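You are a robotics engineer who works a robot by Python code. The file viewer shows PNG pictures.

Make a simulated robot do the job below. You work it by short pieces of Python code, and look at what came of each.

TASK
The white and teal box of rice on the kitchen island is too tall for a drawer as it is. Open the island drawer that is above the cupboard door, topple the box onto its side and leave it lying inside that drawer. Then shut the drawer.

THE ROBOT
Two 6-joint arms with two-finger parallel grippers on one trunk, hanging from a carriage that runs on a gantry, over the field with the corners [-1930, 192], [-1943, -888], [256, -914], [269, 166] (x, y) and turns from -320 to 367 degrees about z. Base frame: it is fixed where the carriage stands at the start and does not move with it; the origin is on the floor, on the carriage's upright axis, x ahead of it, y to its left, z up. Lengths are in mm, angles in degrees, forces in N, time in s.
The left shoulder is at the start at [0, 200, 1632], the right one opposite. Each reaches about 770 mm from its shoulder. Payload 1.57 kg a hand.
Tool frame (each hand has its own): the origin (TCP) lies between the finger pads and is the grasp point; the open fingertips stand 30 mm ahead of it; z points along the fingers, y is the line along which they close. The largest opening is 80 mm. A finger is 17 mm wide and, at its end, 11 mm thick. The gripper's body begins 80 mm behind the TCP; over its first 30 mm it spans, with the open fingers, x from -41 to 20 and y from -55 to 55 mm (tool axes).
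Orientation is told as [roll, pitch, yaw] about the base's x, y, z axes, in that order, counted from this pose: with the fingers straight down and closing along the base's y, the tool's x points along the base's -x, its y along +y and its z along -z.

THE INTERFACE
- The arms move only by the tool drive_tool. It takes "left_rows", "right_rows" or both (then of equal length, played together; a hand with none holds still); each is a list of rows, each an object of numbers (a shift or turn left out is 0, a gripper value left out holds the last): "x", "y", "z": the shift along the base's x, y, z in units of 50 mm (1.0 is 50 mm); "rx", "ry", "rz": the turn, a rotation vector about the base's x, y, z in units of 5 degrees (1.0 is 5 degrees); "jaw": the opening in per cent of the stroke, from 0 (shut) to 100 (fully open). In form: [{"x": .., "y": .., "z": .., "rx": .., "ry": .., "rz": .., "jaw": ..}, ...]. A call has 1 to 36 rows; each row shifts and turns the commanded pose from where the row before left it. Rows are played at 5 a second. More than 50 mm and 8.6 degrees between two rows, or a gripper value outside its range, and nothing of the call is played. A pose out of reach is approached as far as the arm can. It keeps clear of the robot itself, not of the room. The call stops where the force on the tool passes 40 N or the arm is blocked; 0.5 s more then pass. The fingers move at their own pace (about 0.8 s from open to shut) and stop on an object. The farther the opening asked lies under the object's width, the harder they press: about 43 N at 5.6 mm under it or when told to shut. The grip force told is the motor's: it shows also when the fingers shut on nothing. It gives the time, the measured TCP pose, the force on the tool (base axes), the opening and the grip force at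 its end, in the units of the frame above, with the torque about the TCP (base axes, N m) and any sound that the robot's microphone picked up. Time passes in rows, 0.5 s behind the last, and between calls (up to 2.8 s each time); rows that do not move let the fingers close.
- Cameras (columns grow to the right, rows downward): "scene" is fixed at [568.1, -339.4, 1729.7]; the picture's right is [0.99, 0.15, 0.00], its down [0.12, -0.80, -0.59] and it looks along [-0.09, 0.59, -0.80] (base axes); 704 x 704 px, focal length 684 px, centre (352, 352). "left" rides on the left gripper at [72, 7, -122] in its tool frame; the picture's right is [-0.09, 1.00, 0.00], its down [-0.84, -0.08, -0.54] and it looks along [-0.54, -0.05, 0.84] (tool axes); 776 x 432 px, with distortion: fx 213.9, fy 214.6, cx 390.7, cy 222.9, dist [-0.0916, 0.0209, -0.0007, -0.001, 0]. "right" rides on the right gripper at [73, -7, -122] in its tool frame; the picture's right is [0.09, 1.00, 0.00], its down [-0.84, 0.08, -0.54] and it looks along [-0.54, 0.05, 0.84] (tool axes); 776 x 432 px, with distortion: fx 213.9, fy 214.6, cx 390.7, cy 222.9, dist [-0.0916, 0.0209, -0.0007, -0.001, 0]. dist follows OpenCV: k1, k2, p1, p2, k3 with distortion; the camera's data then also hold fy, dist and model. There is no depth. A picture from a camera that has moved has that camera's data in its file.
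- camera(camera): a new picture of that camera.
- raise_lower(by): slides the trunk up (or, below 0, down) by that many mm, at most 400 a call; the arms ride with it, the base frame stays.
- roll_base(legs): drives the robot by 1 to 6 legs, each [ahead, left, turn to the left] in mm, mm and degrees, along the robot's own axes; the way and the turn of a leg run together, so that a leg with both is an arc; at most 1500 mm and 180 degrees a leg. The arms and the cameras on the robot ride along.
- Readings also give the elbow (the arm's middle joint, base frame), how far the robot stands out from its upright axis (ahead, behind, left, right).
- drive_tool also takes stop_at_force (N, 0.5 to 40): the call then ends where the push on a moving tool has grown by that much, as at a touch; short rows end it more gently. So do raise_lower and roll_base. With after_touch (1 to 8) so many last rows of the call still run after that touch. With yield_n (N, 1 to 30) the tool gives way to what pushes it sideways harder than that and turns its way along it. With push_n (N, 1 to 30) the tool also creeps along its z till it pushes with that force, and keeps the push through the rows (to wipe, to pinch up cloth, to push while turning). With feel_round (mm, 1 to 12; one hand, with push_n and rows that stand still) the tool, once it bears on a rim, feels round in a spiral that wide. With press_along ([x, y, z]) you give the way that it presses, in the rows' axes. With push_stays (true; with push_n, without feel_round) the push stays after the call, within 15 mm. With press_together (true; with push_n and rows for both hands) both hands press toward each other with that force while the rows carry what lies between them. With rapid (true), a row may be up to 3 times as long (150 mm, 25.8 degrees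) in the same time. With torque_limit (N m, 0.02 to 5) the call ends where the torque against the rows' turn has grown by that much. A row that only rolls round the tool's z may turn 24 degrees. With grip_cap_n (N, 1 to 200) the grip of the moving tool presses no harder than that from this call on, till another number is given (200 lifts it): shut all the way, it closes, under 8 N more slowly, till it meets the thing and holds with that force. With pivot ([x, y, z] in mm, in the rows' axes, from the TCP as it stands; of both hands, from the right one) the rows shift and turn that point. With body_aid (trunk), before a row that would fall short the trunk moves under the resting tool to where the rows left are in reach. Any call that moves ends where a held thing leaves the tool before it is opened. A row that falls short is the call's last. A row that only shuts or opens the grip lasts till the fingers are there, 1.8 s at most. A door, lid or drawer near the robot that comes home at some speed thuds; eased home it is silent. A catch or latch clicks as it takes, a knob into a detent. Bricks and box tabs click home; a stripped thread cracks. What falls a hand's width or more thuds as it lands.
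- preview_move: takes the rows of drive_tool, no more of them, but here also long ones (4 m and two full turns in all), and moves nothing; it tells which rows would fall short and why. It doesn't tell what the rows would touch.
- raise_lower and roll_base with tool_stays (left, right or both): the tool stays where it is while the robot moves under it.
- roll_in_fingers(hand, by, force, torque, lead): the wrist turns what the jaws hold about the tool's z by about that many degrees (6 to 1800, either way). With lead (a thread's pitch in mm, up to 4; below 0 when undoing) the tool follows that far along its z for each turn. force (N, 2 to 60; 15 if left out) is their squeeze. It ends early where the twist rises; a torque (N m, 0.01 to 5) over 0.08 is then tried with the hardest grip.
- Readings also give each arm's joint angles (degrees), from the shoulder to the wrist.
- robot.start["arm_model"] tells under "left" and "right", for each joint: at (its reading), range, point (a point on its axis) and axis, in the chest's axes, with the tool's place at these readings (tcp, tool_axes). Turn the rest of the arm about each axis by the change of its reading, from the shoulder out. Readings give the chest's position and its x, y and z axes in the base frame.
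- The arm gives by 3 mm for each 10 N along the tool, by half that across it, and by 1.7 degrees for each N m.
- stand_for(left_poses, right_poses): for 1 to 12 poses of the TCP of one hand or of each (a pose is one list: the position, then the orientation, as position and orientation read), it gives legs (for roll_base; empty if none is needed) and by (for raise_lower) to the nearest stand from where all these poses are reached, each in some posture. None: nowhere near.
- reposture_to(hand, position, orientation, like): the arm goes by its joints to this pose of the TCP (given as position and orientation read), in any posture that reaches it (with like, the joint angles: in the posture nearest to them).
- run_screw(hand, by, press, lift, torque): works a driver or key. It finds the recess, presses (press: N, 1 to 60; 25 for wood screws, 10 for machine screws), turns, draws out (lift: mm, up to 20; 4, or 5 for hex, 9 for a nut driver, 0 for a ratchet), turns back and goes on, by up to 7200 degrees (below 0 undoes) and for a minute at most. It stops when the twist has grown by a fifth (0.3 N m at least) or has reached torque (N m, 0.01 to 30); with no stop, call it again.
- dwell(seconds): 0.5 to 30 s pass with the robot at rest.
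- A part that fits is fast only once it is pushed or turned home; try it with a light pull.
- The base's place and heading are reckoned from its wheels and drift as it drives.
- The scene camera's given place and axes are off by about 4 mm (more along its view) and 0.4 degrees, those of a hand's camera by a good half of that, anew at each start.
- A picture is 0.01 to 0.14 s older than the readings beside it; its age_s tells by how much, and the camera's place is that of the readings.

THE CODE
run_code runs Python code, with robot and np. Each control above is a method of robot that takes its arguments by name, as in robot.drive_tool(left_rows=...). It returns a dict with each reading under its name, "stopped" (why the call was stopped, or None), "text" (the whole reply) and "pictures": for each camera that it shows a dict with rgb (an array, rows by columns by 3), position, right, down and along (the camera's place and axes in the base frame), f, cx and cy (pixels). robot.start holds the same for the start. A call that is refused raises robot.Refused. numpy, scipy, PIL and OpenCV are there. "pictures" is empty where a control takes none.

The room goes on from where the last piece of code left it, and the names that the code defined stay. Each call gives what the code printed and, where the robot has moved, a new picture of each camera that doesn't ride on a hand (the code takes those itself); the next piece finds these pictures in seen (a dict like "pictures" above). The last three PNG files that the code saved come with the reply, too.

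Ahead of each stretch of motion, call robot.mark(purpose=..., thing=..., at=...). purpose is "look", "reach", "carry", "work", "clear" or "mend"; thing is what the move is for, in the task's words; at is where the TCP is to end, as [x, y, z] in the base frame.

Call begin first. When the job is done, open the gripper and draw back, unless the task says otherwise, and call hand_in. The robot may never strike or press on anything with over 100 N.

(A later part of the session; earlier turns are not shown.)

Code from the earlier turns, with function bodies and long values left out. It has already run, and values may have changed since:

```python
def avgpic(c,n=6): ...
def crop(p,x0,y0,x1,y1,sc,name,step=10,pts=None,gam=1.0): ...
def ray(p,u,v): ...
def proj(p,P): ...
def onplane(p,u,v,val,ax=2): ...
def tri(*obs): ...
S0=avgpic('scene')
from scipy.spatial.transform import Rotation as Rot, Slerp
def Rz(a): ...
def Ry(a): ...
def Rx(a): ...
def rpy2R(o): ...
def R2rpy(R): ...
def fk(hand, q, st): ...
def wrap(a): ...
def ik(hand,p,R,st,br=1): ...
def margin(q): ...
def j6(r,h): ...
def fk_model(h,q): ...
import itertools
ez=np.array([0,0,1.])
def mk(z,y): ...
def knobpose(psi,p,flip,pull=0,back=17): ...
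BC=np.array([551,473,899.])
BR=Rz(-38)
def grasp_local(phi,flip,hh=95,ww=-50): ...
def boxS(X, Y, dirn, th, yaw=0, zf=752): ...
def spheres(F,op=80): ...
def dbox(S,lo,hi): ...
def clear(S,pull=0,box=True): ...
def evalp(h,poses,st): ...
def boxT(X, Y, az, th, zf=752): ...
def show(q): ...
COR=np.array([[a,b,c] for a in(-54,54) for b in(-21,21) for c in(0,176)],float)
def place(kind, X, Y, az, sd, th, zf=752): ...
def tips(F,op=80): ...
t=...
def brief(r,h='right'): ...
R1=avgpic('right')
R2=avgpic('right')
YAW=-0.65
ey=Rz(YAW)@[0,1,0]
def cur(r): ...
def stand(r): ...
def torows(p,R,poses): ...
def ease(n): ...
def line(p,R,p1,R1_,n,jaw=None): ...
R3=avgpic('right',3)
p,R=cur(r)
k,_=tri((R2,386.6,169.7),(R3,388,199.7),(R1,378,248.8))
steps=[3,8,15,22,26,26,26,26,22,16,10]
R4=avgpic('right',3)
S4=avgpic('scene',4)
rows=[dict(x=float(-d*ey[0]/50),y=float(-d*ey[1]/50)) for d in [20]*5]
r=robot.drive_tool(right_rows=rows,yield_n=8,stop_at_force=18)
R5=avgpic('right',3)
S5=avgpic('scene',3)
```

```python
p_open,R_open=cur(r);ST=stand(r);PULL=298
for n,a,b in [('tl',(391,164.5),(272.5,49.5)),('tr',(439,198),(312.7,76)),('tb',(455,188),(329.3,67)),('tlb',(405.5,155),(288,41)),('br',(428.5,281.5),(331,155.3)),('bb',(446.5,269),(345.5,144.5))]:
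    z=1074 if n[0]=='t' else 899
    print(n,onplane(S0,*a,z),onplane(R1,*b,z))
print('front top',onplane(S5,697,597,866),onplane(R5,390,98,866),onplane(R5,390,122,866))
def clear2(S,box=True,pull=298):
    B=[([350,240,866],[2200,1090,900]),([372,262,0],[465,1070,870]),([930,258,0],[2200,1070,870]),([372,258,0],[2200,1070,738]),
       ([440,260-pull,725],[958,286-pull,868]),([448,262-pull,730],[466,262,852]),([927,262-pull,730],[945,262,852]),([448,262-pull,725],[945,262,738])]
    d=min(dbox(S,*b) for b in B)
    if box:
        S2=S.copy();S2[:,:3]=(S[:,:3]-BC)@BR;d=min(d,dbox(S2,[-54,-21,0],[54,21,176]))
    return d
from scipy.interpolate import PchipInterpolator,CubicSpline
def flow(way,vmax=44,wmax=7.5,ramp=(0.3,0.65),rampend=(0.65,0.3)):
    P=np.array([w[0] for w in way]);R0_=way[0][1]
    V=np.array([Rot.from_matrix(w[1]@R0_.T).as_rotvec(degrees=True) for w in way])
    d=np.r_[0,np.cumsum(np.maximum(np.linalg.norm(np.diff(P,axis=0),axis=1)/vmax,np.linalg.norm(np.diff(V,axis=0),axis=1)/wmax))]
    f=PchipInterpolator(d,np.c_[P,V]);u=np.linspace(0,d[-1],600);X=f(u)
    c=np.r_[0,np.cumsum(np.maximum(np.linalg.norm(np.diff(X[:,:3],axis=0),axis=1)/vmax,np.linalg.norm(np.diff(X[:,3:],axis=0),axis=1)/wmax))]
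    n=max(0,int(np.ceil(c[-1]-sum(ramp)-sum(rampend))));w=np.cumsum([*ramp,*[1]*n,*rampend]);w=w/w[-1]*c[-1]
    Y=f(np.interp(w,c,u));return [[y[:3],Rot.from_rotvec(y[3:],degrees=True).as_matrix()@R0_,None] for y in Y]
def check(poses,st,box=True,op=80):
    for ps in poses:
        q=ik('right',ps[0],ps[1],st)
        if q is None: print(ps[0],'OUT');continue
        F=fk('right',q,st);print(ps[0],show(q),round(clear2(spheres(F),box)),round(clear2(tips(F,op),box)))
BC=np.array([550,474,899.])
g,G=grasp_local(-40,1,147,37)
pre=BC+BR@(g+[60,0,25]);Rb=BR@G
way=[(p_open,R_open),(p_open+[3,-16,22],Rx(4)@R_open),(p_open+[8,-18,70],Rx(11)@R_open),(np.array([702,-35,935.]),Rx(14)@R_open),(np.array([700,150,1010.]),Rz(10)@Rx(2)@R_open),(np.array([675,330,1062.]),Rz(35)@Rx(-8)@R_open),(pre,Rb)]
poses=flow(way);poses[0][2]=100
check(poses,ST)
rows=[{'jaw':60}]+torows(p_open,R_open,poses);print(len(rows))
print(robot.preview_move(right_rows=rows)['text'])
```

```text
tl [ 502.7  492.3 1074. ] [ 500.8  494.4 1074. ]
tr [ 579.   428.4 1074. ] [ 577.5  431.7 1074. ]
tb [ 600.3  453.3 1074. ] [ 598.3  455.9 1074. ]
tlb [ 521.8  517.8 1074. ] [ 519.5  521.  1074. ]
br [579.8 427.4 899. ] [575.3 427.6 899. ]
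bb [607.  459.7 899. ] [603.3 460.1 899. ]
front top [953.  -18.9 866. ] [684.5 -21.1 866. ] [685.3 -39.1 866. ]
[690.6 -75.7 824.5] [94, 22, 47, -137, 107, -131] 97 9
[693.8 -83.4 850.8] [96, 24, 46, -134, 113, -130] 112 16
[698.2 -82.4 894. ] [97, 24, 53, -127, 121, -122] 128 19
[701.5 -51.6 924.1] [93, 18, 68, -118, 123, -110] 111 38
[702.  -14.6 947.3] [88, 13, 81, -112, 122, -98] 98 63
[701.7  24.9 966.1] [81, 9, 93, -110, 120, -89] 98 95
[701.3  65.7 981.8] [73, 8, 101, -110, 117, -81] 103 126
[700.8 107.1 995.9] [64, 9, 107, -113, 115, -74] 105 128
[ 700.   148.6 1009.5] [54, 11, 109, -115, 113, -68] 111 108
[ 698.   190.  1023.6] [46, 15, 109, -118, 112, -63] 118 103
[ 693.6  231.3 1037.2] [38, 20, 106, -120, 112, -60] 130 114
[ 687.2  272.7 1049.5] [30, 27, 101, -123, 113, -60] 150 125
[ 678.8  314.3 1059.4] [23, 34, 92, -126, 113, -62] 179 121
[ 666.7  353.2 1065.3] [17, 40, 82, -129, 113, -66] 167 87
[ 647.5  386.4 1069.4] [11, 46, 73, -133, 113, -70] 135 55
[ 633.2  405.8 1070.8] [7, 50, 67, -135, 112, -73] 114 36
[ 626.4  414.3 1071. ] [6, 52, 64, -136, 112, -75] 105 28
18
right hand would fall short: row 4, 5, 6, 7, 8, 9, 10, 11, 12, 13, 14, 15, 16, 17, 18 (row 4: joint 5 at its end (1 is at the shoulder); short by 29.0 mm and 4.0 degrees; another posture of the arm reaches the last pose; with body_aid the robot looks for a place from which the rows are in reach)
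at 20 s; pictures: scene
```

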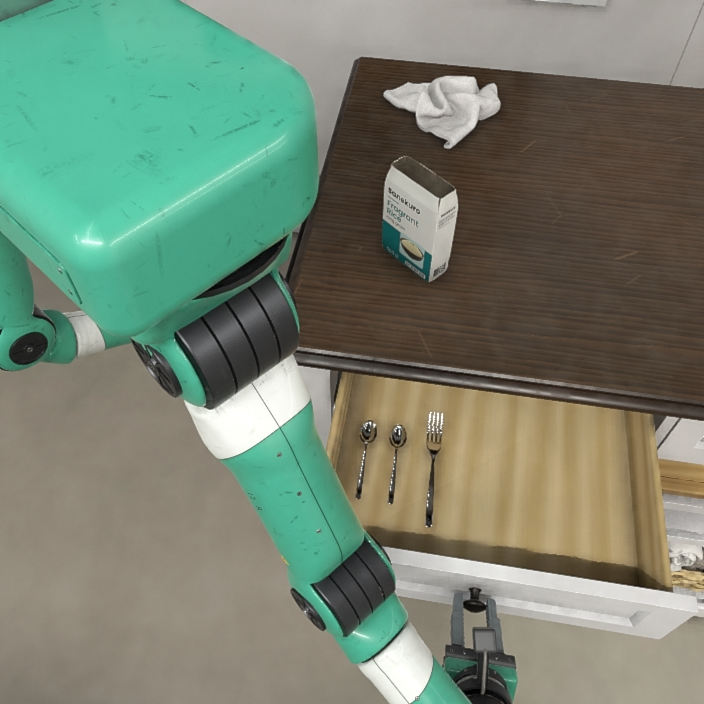

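```python
way=[(p_open,R_open),(p_open+[0,-18,22],Rz(-3)@R_open),(p_open+[0,-24,70],Rz(-10)@R_open),(np.array([692,-40,935.]),Rz(-14)@Rx(2)@R_open),(np.array([695,150,1005.]),Rz(4)@Rx(0)@R_open),(np.array([675,330,1060.]),Rz(33)@Rx(-7)@R_open),(pre,Rb)]
poses=flow(way);poses[3][2]=100
check(poses,ST)
rows=[{'jaw':60}]+torows(p_open,R_open,poses);print(len(rows))
print(robot.preview_move(right_rows=rows)['text'])
```

```text
[689.3 -75.8 823.8] [95, 19, 52, -137, 108, -129] 95 8
[689.3 -86.8 848.4] [97, 16, 64, -135, 113, -122] 108 17
[689.3 -89.7 890.5] [99, 12, 81, -129, 119, -109] 119 17
[691.  -61.6 921.2] [97, 7, 94, -122, 119, -97] 108 31
[692.4 -25.5 943.3] [91, 3, 104, -119, 118, -88] 101 53
[693.3  13.  960.9] [84, 1, 110, -117, 116, -80] 99 78
[694.1  52.9 975. ] [75, 1, 114, -117, 113, -75] 99 112
[694.7  93.4 987.5] [66, 2, 116, -118, 112, -70] 101 136
[695.  133.9 999.8] [57, 5, 116, -119, 110, -65] 103 113
[ 694.5  174.1 1013.2] [49, 10, 115, -120, 109, -61] 109 99
[ 692.1  214.1 1026.9] [41, 15, 112, -121, 109, -59] 117 104
[ 687.9  254.1 1040.2] [33, 21, 106, -123, 110, -58] 133 117
[ 682.   293.7 1051.9] [27, 28, 99, -124, 111, -59] 156 128
[ 674.9  330.3 1060. ] [21, 35, 90, -126, 112, -62] 185 105
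[ 663.   362.8 1065.5] [16, 41, 81, -129, 112, -66] 158 77
[ 645.4  391.  1069.4] [10, 47, 72, -133, 112, -70] 131 50
[ 632.5  407.3 1070.8] [7, 50, 67, -135, 112, -73] 113 35
[ 626.4  414.3 1071. ] [6, 52, 64, -136, 112, -75] 105 28
19
right hand would fall short: row 4, 5, 6 (row 4: joint 5 at its end (1 is at the shoulder); short by 27.0 mm and 4.0 degrees; another posture of the arm reaches the last pose; with body_aid the robot looks for a place from which the rows are in reach)
at 20 s; pictures: scene
```

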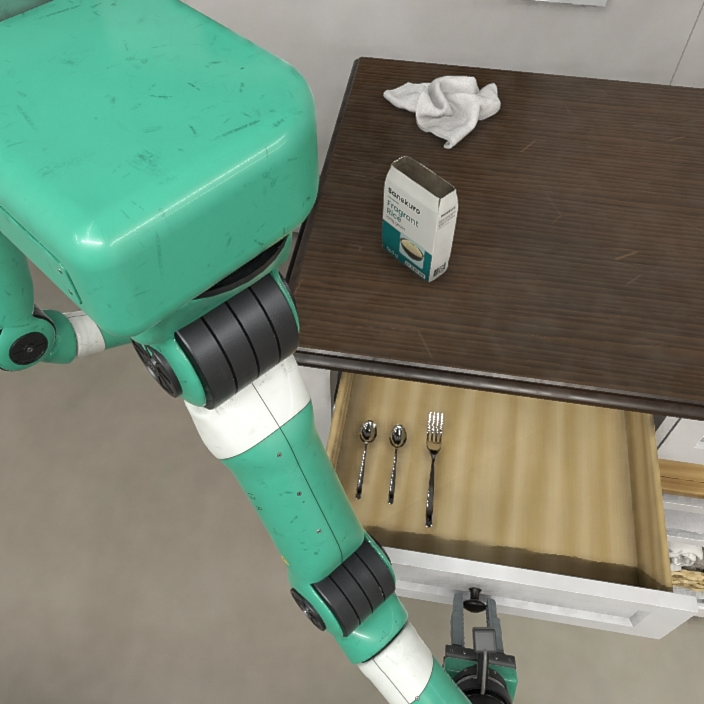

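```python
def mkway(dx,yw,pt):
    return [(p_open,R_open),(p_open+[2,-14,20],Rz(yw*.1)@R_open),(p_open+[dx*.55,-17,64],Rz(yw*.55)@Rx(pt*.5)@R_open),(np.array([689+dx,-40,920.]),Rz(yw)@Rx(pt)@R_open),(np.array([689+dx,150,995.]),Rz(6)@Rx(pt*.5)@R_open),(np.array([682,330,1058.]),Rz(34)@Rx(-7)@R_open),(pre,Rb)]
for dx,yw,pt in itertools.product([20,40,60],[-8,-14],[-6,0,6]):
    ps=flow(mkway(dx,yw,pt));Q=[ik('right',a,b,ST) for a,b,_ in ps]
    if any(q is None for q in Q): print(dx,yw,pt,'out');continue
    Q=np.array(Q);print(dx,yw,pt,len(ps),Q[:8,4].max().round(1),Q[:,4].max().round(1),Q[:,2].min().round())
```

```text
20 -8 -6 17 118.5 118.5 52.0
20 -8 0 17 118.4 118.4 52.0
20 -8 6 17 118.4 118.4 52.0
20 -14 -6 17 116.8 116.8 52.0
20 -14 0 17 116.7 116.7 52.0
20 -14 6 17 116.7 116.7 52.0
40 -8 -6 18 116.5 116.5 52.0
40 -8 0 18 116.3 116.3 52.0
40 -8 6 18 116.2 116.2 52.0
40 -14 -6 18 115.1 115.1 52.0
40 -14 0 18 115.0 115.0 52.0
40 -14 6 18 114.9 114.9 52.0
60 -8 -6 18 114.7 114.7 52.0
60 -8 0 18 114.5 114.5 52.0
60 -8 6 18 114.2 114.2 52.0
60 -14 -6 18 113.5 113.5 52.0
60 -14 0 18 113.3 113.3 52.0
60 -14 6 18 113.2 113.2 52.0
at 20 s; pictures: none, as the robot has not moved
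```

```python
ZF=738
def boxclear(p,R,g,G):
    B=R@G.T;b=p-B@g
    pts=np.array([[a,n,c] for a in np.linspace(-54,54,7) for n in(-21,21) for c in np.linspace(0,176,9)])@B.T+b
    return clear2(np.c_[pts,np.zeros(len(pts))],False)
def carryway(g,G,p0,R0_,th=38,X=790,Y=150):
    b,B,bf,Rf=place('T',X,Y,90,-1,th,ZF);pe=b+B@g
    def ori(az,t): return Rz(az+180+YAW)@Rx(90-t)@G
    return [(p0,R0_),(p0+[6,-6,28],R0_),(np.array([680,290,1080.]),ori(118,80)),(np.array([745,150,1040.]),ori(98,66)),(pe+[6,0,85],ori(90,50)),(pe+[0,0,14],B@G)]
for dz in(0,35):
    st=np.array(ST)+[0,0,dz,0];print(dz)
    for a,b,_ in flow(carryway(g,G,BC+BR@g,Rb)):
        q=ik('right',a,b,st);F=fk('right',q,st);print(a,show(q),round(clear2(spheres(F),False)),round(boxclear(a,b,g,G)))
```

```text
0
[ 580.9  449.7 1058.2] [-1, 51, 63, -138, 106, -72] 196 11
[ 591.   438.  1075.4] [1, 51, 67, -137, 110, -70] 206 28
[ 614.   403.9 1078. ] [5, 45, 80, -136, 114, -65] 193 30
[ 635.5  368.7 1079.2] [10, 40, 92, -135, 116, -62] 187 31
[ 656.3  333.1 1079.8] [16, 35, 102, -135, 118, -59] 189 31
[ 676.3  297.  1080. ] [21, 31, 110, -134, 118, -58] 170 32
[ 694.3  260.  1077.9] [27, 27, 117, -134, 119, -59] 153 30
[ 710.2  222.6 1070.9] [34, 23, 122, -134, 118, -61] 137 24
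[ 725.7  186.1 1059.7] [40, 18, 125, -135, 115, -65] 124 14
[ 742.6  153.3 1042.8] [46, 13, 127, -137, 110, -72] 114 0
[ 760.   132.9 1013.5] [50, 7, 124, -140, 99, -82] 105 10
[773.2 120.  976.7] [52, 2, 119, -141, 87, -91] 100 27
[780.5 113.4 936.7] [52, -3, 112, -139, 73, -102] 79 36
[779.8 113.2 895.7] [52, -7, 102, -134, 58, -116] 39 26
[776.9 113.2 870.4] [52, -8, 95, -127, 50, -128] 25 22
[774.7 113.2 859.1] [52, -9, 91, -123, 46, -135] 23 14
35
[ 580.9  449.7 1058.2] [-1, 49, 58, -139, 101, -76] 196 11
[ 591.   438.  1075.4] [1, 48, 64, -138, 105, -74] 213 28
[ 614.   403.9 1078. ] [5, 42, 77, -137, 109, -70] 212 30
[ 635.5  368.7 1079.2] [10, 36, 89, -137, 112, -66] 206 31
[ 656.3  333.1 1079.8] [16, 31, 99, -137, 113, -64] 208 31
[ 676.3  297.  1080. ] [21, 27, 107, -137, 113, -64] 189 32
[ 694.3  260.  1077.9] [27, 22, 114, -137, 113, -64] 173 30
[ 710.2  222.6 1070.9] [34, 18, 119, -137, 112, -67] 160 24
[ 725.7  186.1 1059.7] [40, 14, 122, -138, 109, -72] 150 14
[ 742.6  153.3 1042.8] [46, 9, 122, -139, 103, -78] 142 0
[ 760.   132.9 1013.5] [50, 4, 119, -140, 93, -87] 137 10
[773.2 120.  976.7] [52, 0, 112, -140, 80, -97] 123 27
[780.5 113.4 936.7] [52, -4, 104, -137, 67, -108] 79 36
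[779.8 113.2 895.7] [52, -6, 93, -130, 52, -124] 39 26
[776.9 113.2 870.4] [52, -6, 85, -120, 45, -138] 25 22
[774.7 113.2 859.1] [52, -6, 80, -115, 42, -146] 23 14
at 20 s; pictures: none, as the robot has not moved
```

```python
st2=np.array(ST)+[0,0,50,0]
def reachway(p,R): return [(p,R),(np.array([696,-62,925.]),Rz(-3)@R),(np.array([700,30,965.]),Rz(-2)@R),(np.array([697,170,1010.]),Rz(13)@Rx(-2)@R),(np.array([676,330,1058.]),Rz(36)@Rx(-8)@R),(pre,Rb)]
pb=p_open+[0,-17,16]
ps=flow(reachway(pb+[0,0,50],R_open));check(ps,st2)
Q=np.array([ik('right',a,b,st2) for a,b,_ in ps]);q0=ik('right',pb,R_open,ST);print(q0)
assert Q[:,4].max()<113.5 and q0[4]<113
robot.mark(purpose='clear',thing='drawer knob',at=(pb+[0,0,50]).round().tolist())
r=robot.drive_tool(right_rows=[{'jaw':60}]+torows(p_open,R_open,line(p_open,R_open,pb,R_open,2)));brief(r)
r=robot.raise_lower(by=50);brief(r)
p,R=cur(r);ps=flow(reachway(p,R));ps[2][2]=100;rows=torows(p,R,ps)
t=robot.preview_move(right_rows=rows)['text'];print(t)
if 'fall short' not in t:
    robot.mark(purpose='reach',thing='white and teal box of rice',at=(BC+BR@g).round().tolist())
    r=robot.drive_tool(right_rows=rows);brief(r)
    R6=avgpic('right',4);crop(R6,0,0,776,432,2,'a.png',step=40,pts=[proj(R6,BC+BR@c) for c in COR])
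```

```text
[691.2 -79.8 893. ] [95, 18, 59, -136, 112, -125] 125 16
[694.9 -68.4 916.9] [94, 15, 71, -132, 116, -116] 128 28
[698.  -36.2 941.5] [89, 10, 83, -128, 117, -106] 120 51
[699.6   2.5 955.7] [82, 7, 91, -125, 115, -98] 112 71
[700.   41.4 969.2] [75, 4, 98, -123, 112, -91] 116 103
[699.5  80.5 982.4] [67, 4, 101, -122, 110, -85] 129 137
[698.6 119.8 994.7] [59, 6, 102, -122, 109, -81] 145 118
[ 697.4  159.3 1006.7] [51, 9, 102, -123, 108, -77] 151 98
[ 695.5  198.6 1019.2] [43, 13, 100, -124, 107, -74] 159 97
[ 691.9  237.6 1032.1] [36, 18, 97, -125, 107, -72] 167 108
[ 686.5  276.6 1044.4] [29, 24, 91, -127, 107, -71] 169 120
[ 679.2  315.8 1055. ] [23, 31, 84, -129, 107, -72] 180 121
[ 667.5  353.7 1062.5] [17, 37, 75, -132, 107, -75] 167 87
[ 647.9  386.5 1067.8] [11, 43, 67, -135, 106, -78] 135 56
[ 633.3  405.8 1070.2] [7, 47, 61, -137, 105, -80] 114 36
[ 626.4  414.3 1071. ] [6, 49, 58, -138, 105, -82] 105 28
[  95.1   20.5   52.5 -137.9  110.  -128.9]
Traceback (most recent call last):
  File "code25", line 7, in <module>
    assert Q[:,4].max()<113.5 and q0[4]<113
           ^^^^^^^^^^^^^^^^^^^^^^^^^^^^^^^^
AssertionError
at 20 s; pictures: none, as the robot has not moved
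```

```python
def reachway(p,R): return [(p,R),(np.array([712,-58,913.]),Rz(-6)@R),(np.array([724,30,940.]),Rz(-5)@R),(np.array([718,170,995.]),Rz(13)@Rx(-2)@R),(np.array([682,330,1056.]),Rz(36)@Rx(-8)@R),(pre,Rb)]
pb=p_open+[3,-16,13]
ps=flow(reachway(pb+[0,0,50],R_open));check(ps,st2)
Q=np.array([ik('right',a,b,st2) for a,b,_ in ps])
assert Q[:,4].max()<113.5
robot.mark(purpose='clear',thing='drawer knob',at=(pb+[0,0,50]).round().tolist())
r=robot.drive_tool(right_rows=[{'jaw':60}]+torows(p_open,R_open,line(p_open,R_open,pb,R_open,2)));brief(r)
r=robot.raise_lower(by=50);brief(r)
p,R=cur(r);ps=flow(reachway(p,R));ps[2][2]=100;rows=torows(p,R,ps)
t=robot.preview_move(right_rows=rows)['text'];print(t)
if 'would fall short' not in t:
    robot.mark(purpose='reach',thing='white and teal box of rice',at=(BC+BR@g).round().tolist())
    r=robot.drive_tool(right_rows=rows);brief(r)
    R6=avgpic('right',4);crop(R6,0,0,776,432,2,'a.png',step=40,pts=[proj(R6,BC+BR@c) for c in COR])
```

```text
[698.1 -77.7 888.2] [94, 19, 57, -136, 110, -125] 120 11
[709.5 -63.9 908.1] [92, 15, 68, -131, 111, -115] 117 18
[718.8 -28.  925.1] [86, 12, 77, -128, 110, -106] 101 35
[723.4  11.9 934.7] [80, 8, 84, -126, 107, -99] 88 56
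[723.8  51.1 947.5] [73, 6, 90, -124, 105, -93] 93 89
[722.7  89.6 962.5] [65, 7, 93, -124, 104, -88] 109 126
[720.8 127.8 978.1] [57, 9, 94, -124, 104, -84] 132 101
[718.3 166.  993.5] [50, 13, 93, -124, 105, -81] 154 83
[ 714.3  204.1 1008.9] [43, 17, 92, -125, 105, -78] 163 86
[ 707.5  241.6 1024.8] [36, 21, 90, -126, 106, -75] 159 101
[ 698.3  279.  1039.9] [30, 26, 87, -127, 106, -74] 164 116
[ 686.7  316.5 1052.5] [23, 32, 81, -129, 107, -74] 178 123
[ 671.1  353.6 1061.3] [17, 38, 73, -132, 106, -76] 168 89
[ 649.3  386.3 1067.5] [11, 43, 66, -135, 106, -78] 135 56
[ 633.7  405.7 1070.2] [7, 47, 61, -137, 105, -80] 115 37
[ 626.4  414.3 1071. ] [6, 49, 58, -138, 105, -82] 105 28
  stopped None
  clock 21.9
  right_position [692.4, -83.7, 828.1]
  right_orientation [0.1, 54.8, -90.5]
  right_contact_force [-1.1, 0.3, 0.7]
  right_wrist_torque [0.0, 0.03, -0.02]
  right_width 47.4
  right_grasp_force 0.1
  right_joint angles [94.7, 21.7, 0.0, 50.1, -138.4, 108.5, -129.7]
  left_position [229.7, 379.7, 699.9]
  robot x, y, heading [256.6, 77.3, 54.4]
  chest position [257.5, 76.9, 1331.7]
  >> ["right joints allow a turn about the tool's z of: [300.0, -40.0]"]
  stopped None
  clock 23.0
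  right_position [692.8, -83.3, 877.8]
  right_orientation [0.1, 55.0, -90.5]
  right_contact_force [0.0, -0.4, 0.5]
  right_wrist_torque [-0.01, -0.04, 0.01]
  right_width 47.4
  right_grasp_force 0.1
  right_joint angles [94.7, 21.8, 0.0, 49.5, -138.5, 108.1, -130.0]
  left_position [229.6, 380.3, 748.8]
  robot x, y, heading [256.6, 77.3, 54.4]
  chest position [256.6, 77.4, 1382.1]
  >> []
every row is in reach
  stopped None
  clock 26.8
  right_position [627.4, 412.8, 1070.3]
  right_orientation [0.2, 39.9, -37.8]
  right_contact_force [-0.4, 0.8, -0.7]
  right_wrist_torque [0.03, -0.04, 0.03]
  right_width 79.5
  right_grasp_force 0.1
  right_joint angles [5.9, 48.5, 0.0, 58.5, -138.3, 105.0, -81.6]
  left_position [229.4, 380.2, 749.3]
  robot x, y, heading [256.6, 77.3, 54.4]
  chest position [256.6, 77.4, 1381.8]
  >> ["right joints allow a turn about the tool's z of: [250.0, -90.0]"]
at 27 s; pictures: scene, a.png
```

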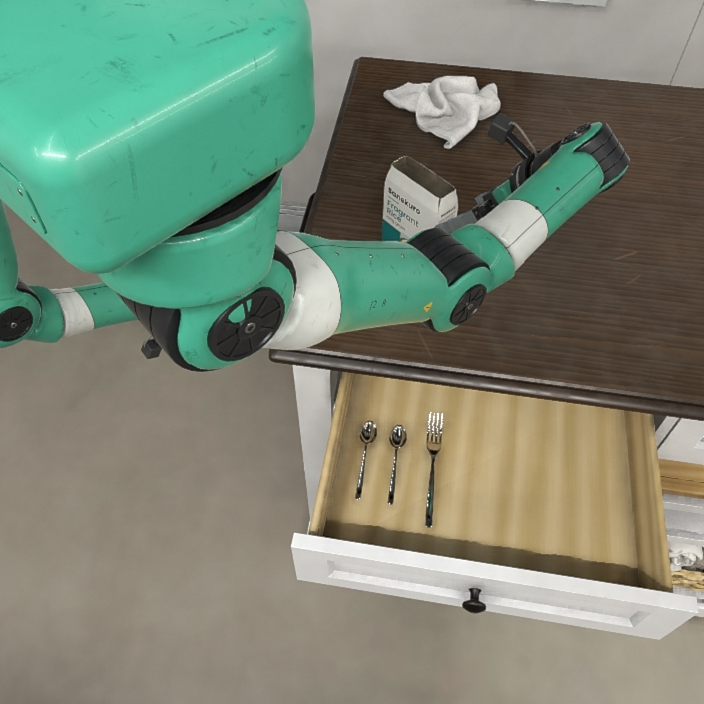

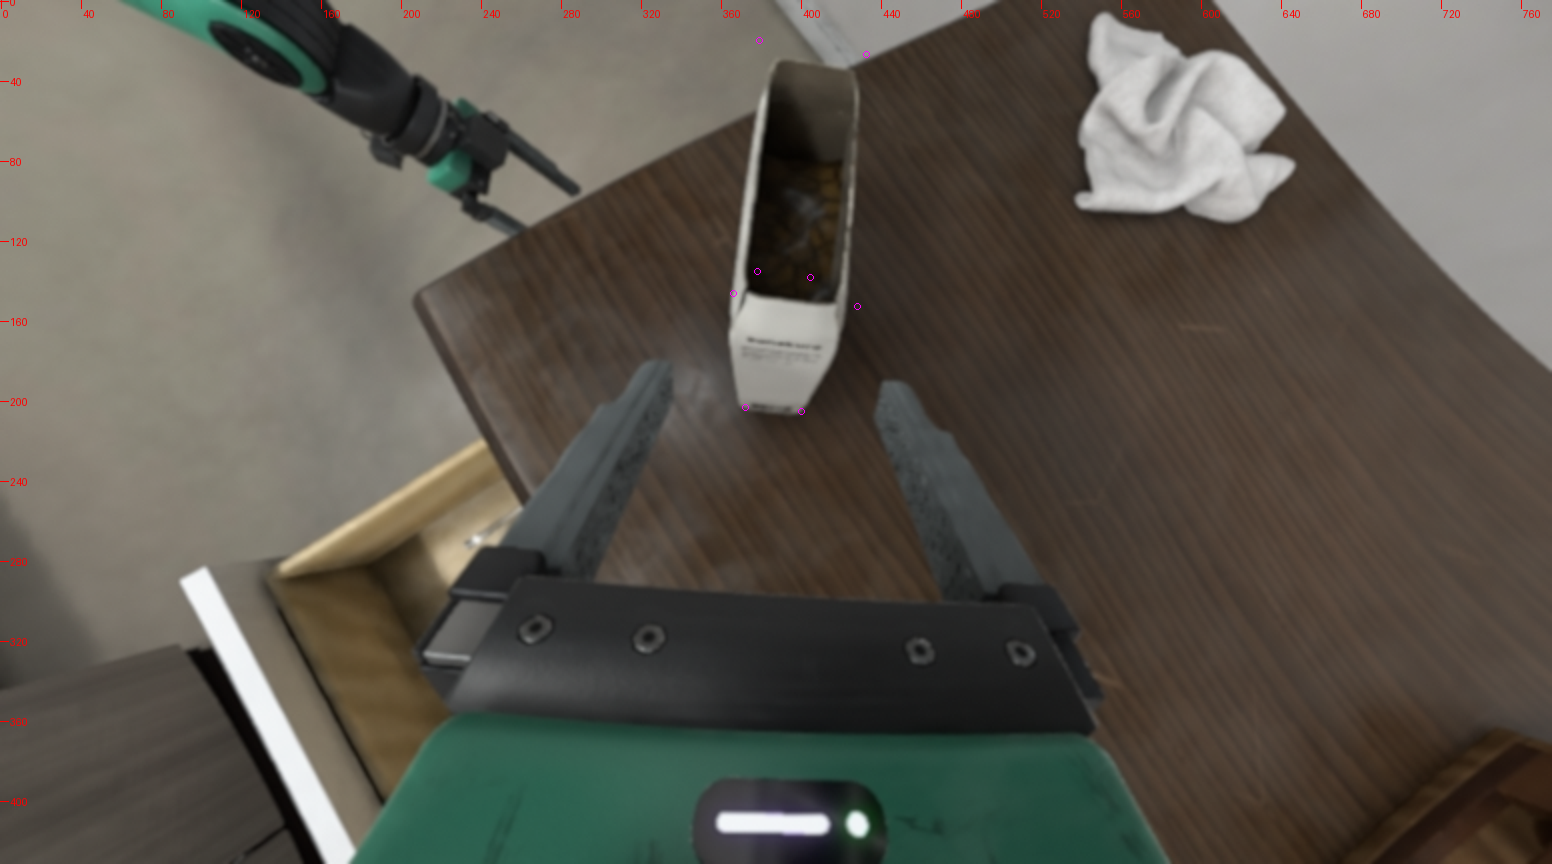

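```python
R6=avgpic('right',10)
crop(R6,340,20,460,220,7,'a.png',gam=0.45)
crop(R6,340,130,460,220,10,'b.png')
```

```text
at 27 s; pictures: a.png, b.png
```

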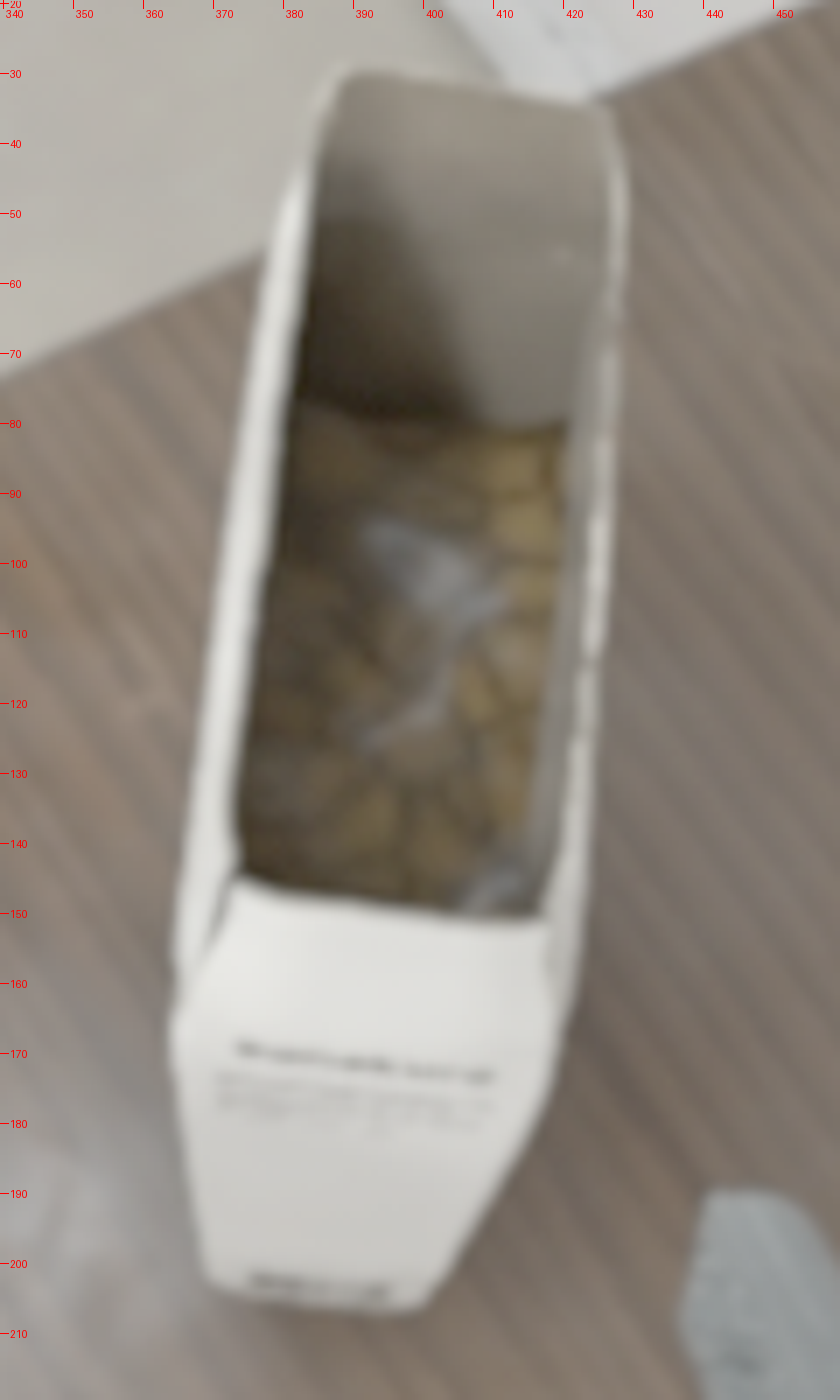

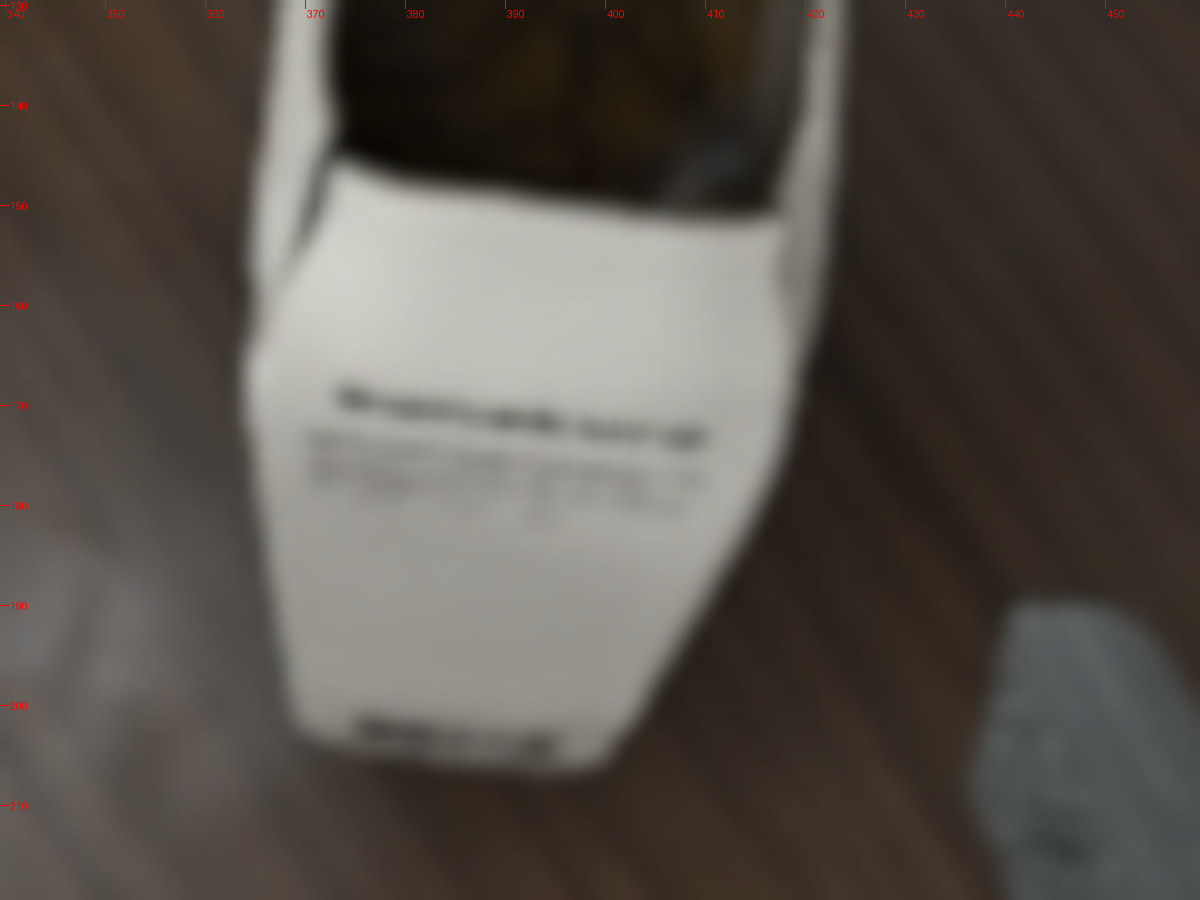

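```python
def loc(P): return BR.T@(P-BC)
for n,uv,z in [('near bottom L',(369,203.5),899),('near bottom R',(400,206.5),899),('fold L',(363.7,165),1048),('fold R',(419,170),1048),('top near L',(373,145),1074),('top near R',(418,151),1074),('top far L',(388,29),1074),('top far R',(426.5,35),1074)]:
    print(n,loc(onplane(R6,uv[0]+3.3,uv[1],z)))
for n,a,b,c in [('tl',(391,164.5),(272.5,49.5),(388,29)),('tr',(439,198),(312.7,76),(373,145)),('tb',(455,188),(329.3,67),(418,151)),('br',(428.5,281.5),(331,155.3),(369,203.5)),('bb',(446.5,269),(345.5,144.5),(400,206.5))]:
    P,e=tri((S0,*a),(R1,b[0]+2,b[1]),(R6,c[0]+3,c[1]));print(n,loc(P),e)
print(loc(cur(r)[0]))
```

```text
near bottom L [ 54.6 -20.7   0. ]
near bottom R [55.2 25.4  0. ]
fold L [ 56.  -21.5 149. ]
fold R [ 55.9  22.6 149. ]
top near L [ 51.8 -14.4 175. ]
top near R [ 52.9  16.4 175. ]
top far L [-47.4 -11.2 175. ]
top far R [-46.4  19.2 175. ]
tl [-50.7 -11.6 172.9] [0.8, 1.1, 0.5]
tr [ 50.1 -15.1 173.7] [1.4, 1.5, 1.0]
tb [ 52.5  16.  175.1] [1.1, 1.0, 0.5]
br [ 55.1 -20.9   4.5] [0.8, 0.7, 0.5]
bb [54.3 24.5  0. ] [0.9, 0.4, 1.0]
[ 98.7  -0.6 171.3]
at 27 s; pictures: none, as the robot has not moved
```

```python
BC=BC+BR@[1,2,0];BR=Rz(-39)
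g,G=grasp_local(-40,1,145,35);Rb=BR@G
p,R=cur(r)
rows=torows(p,R,line(p,R,BC+BR@g,Rb,5))+[{},{'jaw':0}]
r=robot.drive_tool(right_rows=rows,grip_cap_n=32);brief(r)
R7=avgpic('right',4);crop(R7,0,0,776,432,2,'a.png',step=40,gam=0.6,pts=[proj(R7,BC+BR@c) for c in COR])
```

```text
stopped None
  clock 30.3
  right_position [579.6, 453.3, 1045.7]
  right_orientation [-0.2, 40.0, -39.0]
  right_contact_force [-0.6, 1.1, 0.6]
  right_wrist_torque [0.12, -0.06, 0.02]
  right_width 47.1
  right_grasp_force 26.6
  right_joint angles [-1.5, 48.1, 0.0, 53.2, -140.1, 95.7, -79.0]
  left_position [229.4, 380.1, 749.3]
  robot x, y, heading [256.6, 77.3, 54.4]
  chest position [256.6, 77.3, 1381.8]
  >> ["right joints allow a turn about the tool's z of: [250.0, -90.0]"]
at 30 s; pictures: scene, a.png
```

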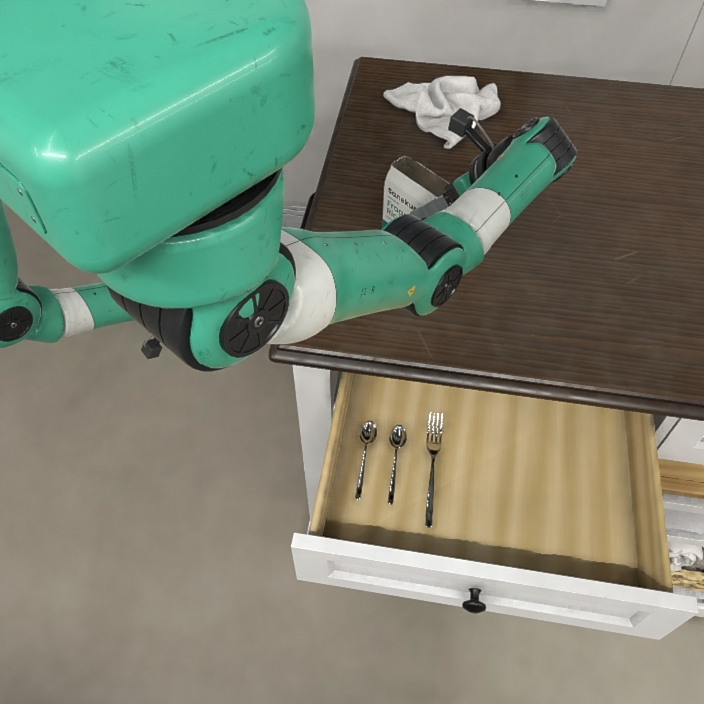

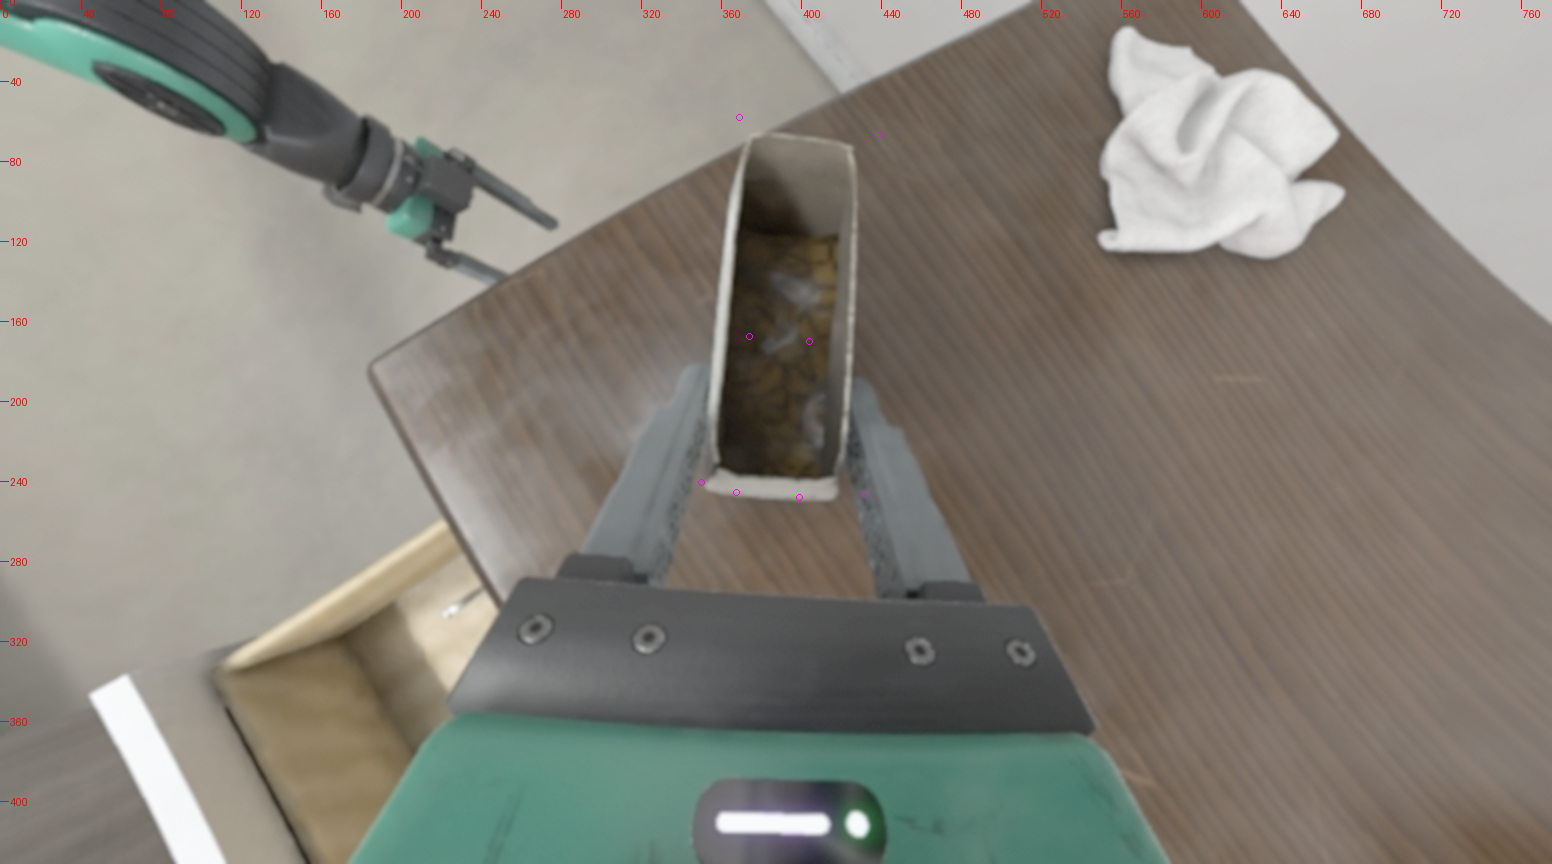

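```python
p,R=cur(r);g=BR.T@(p-BC);G=BR.T@R
COR=np.array([[a,b,c] for a in(-54,54) for b in(-23,23) for c in(0,176)],float)
robot.mark(purpose='carry',thing='white and teal box of rice',at=[775,110,845])
r=robot.drive_tool(right_rows=torows(p,R,line(p,R,p+[5,-8,32],R,3)));brief(r)
R8=avgpic('right',4);crop(R8,0,0,776,432,2,'a.png',step=40,gam=0.6)
```

```text
stopped None
  clock 31.4
  right_position [583.4, 444.4, 1076.4]
  right_orientation [-0.5, 39.5, -39.2]
  right_contact_force [-0.2, 0.7, -4.6]
  right_wrist_torque [-0.1, -0.13, 0.01]
  right_width 47.1
  right_grasp_force 26.5
  right_joint angles [-0.7, 48.0, 0.0, 61.3, -139.4, 102.5, -74.3]
  left_position [228.7, 380.3, 749.7]
  robot x, y, heading [256.6, 77.3, 54.4]
  chest position [256.4, 77.1, 1381.8]
  >> ["right joints allow a turn about the tool's z of: [240.0, -90.0]"]
at 31 s; pictures: scene, a.png
```

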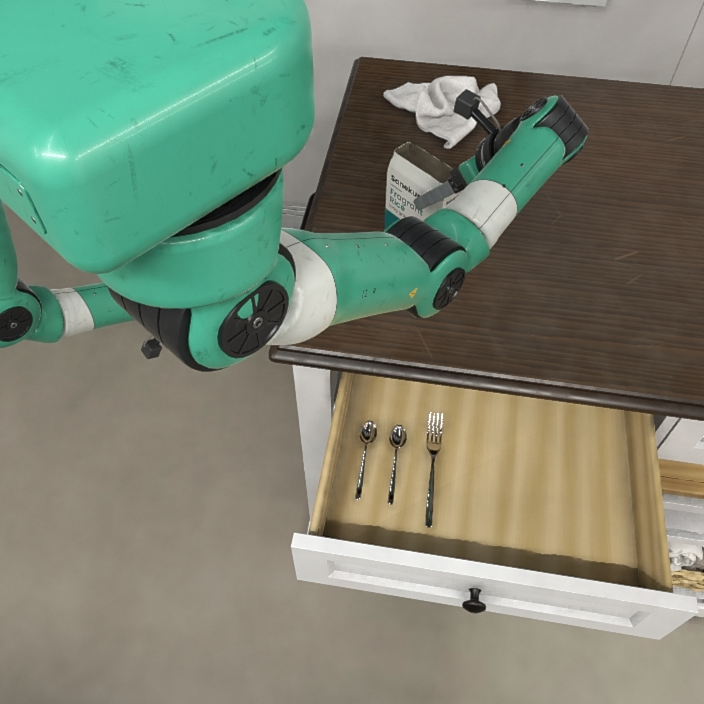

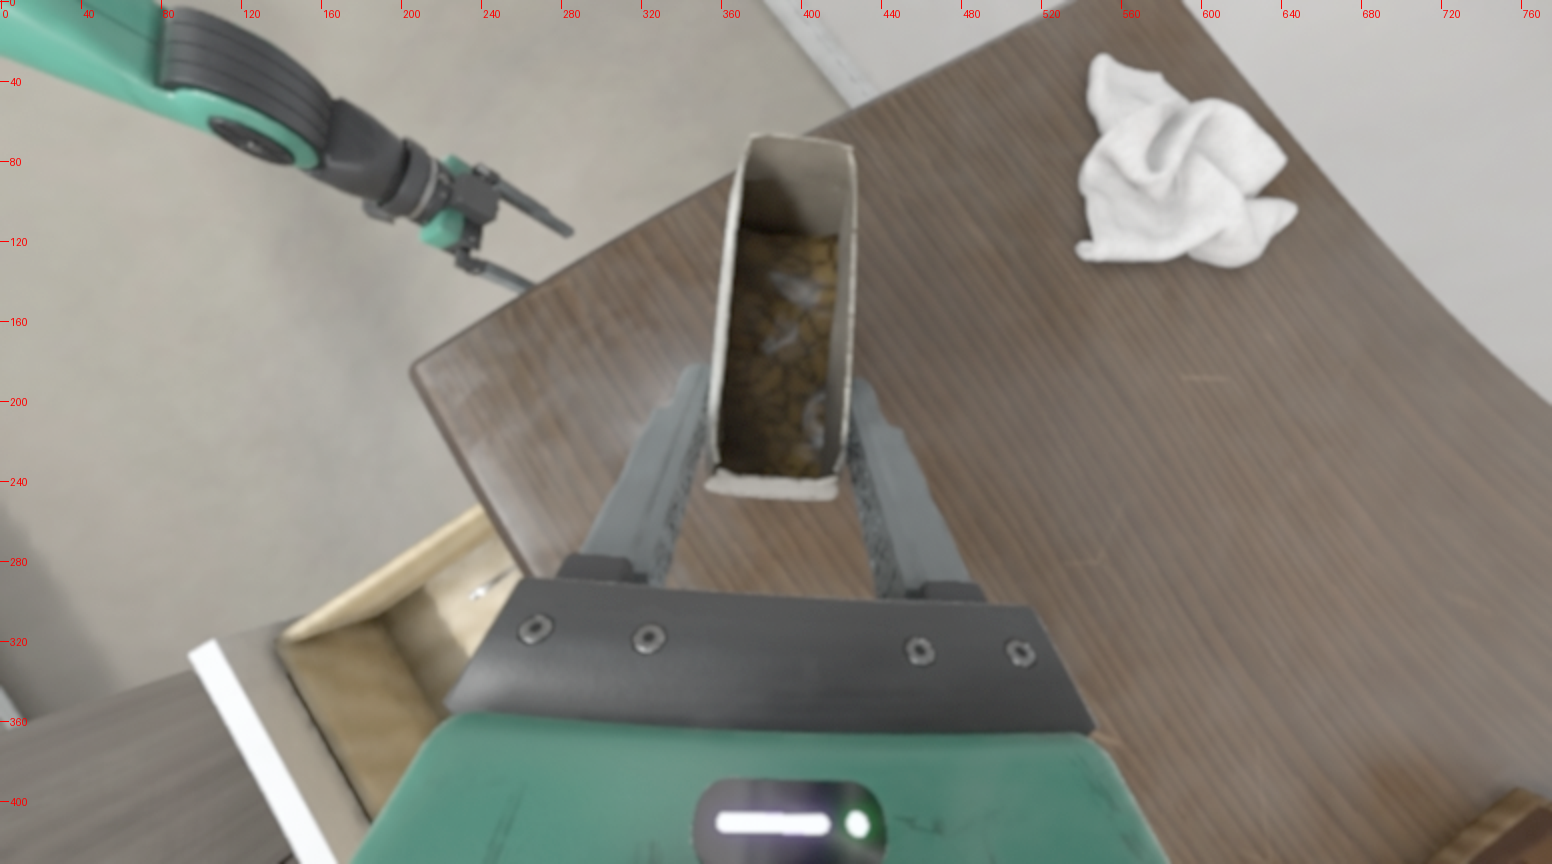

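```python
ST=stand(r);p,R=cur(r)
E_loc=np.array([0,-22,0.])
def boxR(az,t): return Rz(az+180+YAW)@Rx(90-t)
def tcp_at(E,az,t): B=boxR(az,t);return E+B@(g-E_loc),B@G
def boxclear(p,R,g,G):
    B=R@G.T;b=p-B@g
    pts=np.array([[a,n,c] for a in np.linspace(-55,55,7) for n in(-23,23) for c in np.linspace(0,176,9)])@B.T+b
    return clear2(np.c_[pts,np.zeros(len(pts))],False)
for az,Y,al in itertools.product([90,85,80],[160,168],[45,50]):
    E=np.array([865,Y,ZF]);pe,Re=tcp_at(E,az,al);u=boxR(az,0)[:,2]
    tip=pe+Re@[0,-40,30];d=(tip-E)@u;h=tip[2]-ZF
    pend=pe+u*(180-d)+ez*(24-h)
    o=[]
    for pp in(pe,pend):
        q=ik('right',pp,Re,ST);F=fk('right',q,ST);o+=[pp,show(q),round(clear2(spheres(F),False)),round(clear2(tips(F),False))]
    print(az,Y,al,round(d),round(h),*o)
```

```text
90 160 45 100 75 [776.8 125.9 857.7] [49, -3, 76, -121, 43, -135] 36 65 [696.8 126.8 806.5] [46, -12, 71, -104, 35, -155] 0 14
90 160 50 93 84 [787.6 125.8 864.9] [50, 0, 78, -128, 49, -125] 38 74 [700.6 126.8 805.3] [47, -10, 72, -114, 38, -143] 6 15
90 168 45 100 75 [776.8 133.9 857.7] [47, -2, 76, -122, 41, -134] 42 65 [696.8 134.8 806.5] [43, -11, 70, -104, 32, -154] 4 14
90 168 50 93 84 [787.6 133.8 864.9] [48, 0, 77, -128, 47, -124] 46 74 [700.6 134.8 805.3] [44, -10, 72, -114, 36, -142] 10 15
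85 160 45 100 75 [774.2 133.7 857.7] [44, -5, 79, -125, 35, -126] 47 65 [694.5 141.6 806.5] [35, -13, 72, -102, 21, -149] 15 14
85 160 50 93 84 [784.9 132.7 864.9] [45, -2, 80, -132, 42, -117] 51 74 [698.4 141.2 805.3] [38, -12, 73, -115, 27, -134] 19 15
85 168 45 100 75 [774.2 141.7 857.7] [42, -5, 79, -126, 33, -125] 52 65 [694.5 149.6 806.5] [32, -12, 71, -102, 19, -147] 18 14
85 168 50 93 84 [784.9 140.7 864.9] [43, -2, 80, -133, 41, -115] 59 74 [698.4 149.2 805.3] [35, -11, 73, -116, 25, -131] 24 15
80 160 45 100 75 [772.2 141.8 857.7] [38, -6, 80, -133, 27, -113] 58 65 [693.6 156.6 806.5] [24, -13, 72, -106, 8, -136] 28 14
80 160 50 93 84 [782.8 139.8 864.9] [40, -4, 82, -139, 35, -105] 65 74 [697.4 155.8 805.3] [27, -12, 74, -125, 15, -115] 34 15
80 168 45 100 75 [772.2 149.8 857.7] [36, -6, 80, -136, 25, -110] 64 65 [693.6 164.6 806.5] [21, -12, 71, -112, 6, -128] 33 14
80 168 50 93 84 [782.8 147.8 864.9] [39, -4, 82, -140, 34, -103] 71 74 [697.4 163.8 805.3] [25, -11, 73, -130, 13, -109] 38 15
at 31 s; pictures: none, as the robot has not moved
```

```python
AZ=86;E=np.array([865,165,ZF*1.]);TH0=68
pe,Re=tcp_at(E,AZ,TH0);print(pe)
way=[(p,R),(np.array([690,300,1080.]),boxR(120,85)@G),(np.array([775,165,1074.]),boxR(97,77)@G),(np.array([812,118,1020.]),boxR(88,72)@G),(pe+[-1,-8,80],boxR(AZ,69)@G),(pe+[0,0,16],Re)]
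ps=flow(way,vmax=40,ramp=(0.2,0.45,0.75),rampend=(0.75,0.45,0.2))
for a,b,_ in ps:
    q=ik('right',a,b,ST);F=fk('right',q,ST);print(a,show(q),round(clear2(spheres(F),False)),round(boxclear(a,b,g,G)))
rows=torows(p,R,ps);print(robot.preview_move(right_rows=rows)['text'])
```

```text
[828.2 132.8 882.5]
[ 588.4  438.2 1076.8] [0, 47, 63, -139, 103, -74] 215 29
[ 599.4  424.2 1077.6] [2, 45, 68, -139, 105, -72] 215 30
[ 617.6  400.6 1078.6] [6, 41, 76, -138, 107, -70] 216 31
[ 641.4  368.8 1079.4] [11, 37, 84, -137, 110, -68] 216 32
[ 664.7  336.5 1079.9] [16, 33, 91, -137, 112, -67] 215 32
[ 687.3  303.9 1080. ] [22, 30, 96, -136, 113, -66] 216 32
[ 709.   270.6 1079.7] [27, 28, 101, -136, 113, -66] 204 31
[ 729.7  236.6 1078.8] [33, 25, 105, -136, 113, -66] 194 30
[ 750.2  202.7 1077.2] [39, 23, 108, -137, 112, -67] 187 29
[ 771.8  169.4 1074.5] [44, 21, 110, -138, 110, -69] 182 26
[ 791.9  139.6 1059.3] [49, 19, 109, -139, 106, -72] 176 15
[ 808.   119.6 1029.4] [52, 16, 105, -141, 98, -78] 170 31
[821.8 120.5 992.5] [51, 14, 98, -143, 88, -83] 154 30
[827.4 125.9 953.7] [50, 13, 90, -143, 78, -88] 119 18
[828.  129.6 924.1] [49, 13, 83, -142, 72, -93] 95 17
[828.2 131.8 906.3] [49, 13, 79, -141, 68, -95] 82 16
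[828.2 132.8 898.5] [49, 13, 76, -141, 66, -97] 77 15
every row is in reach
at 31 s; pictures: scene
```

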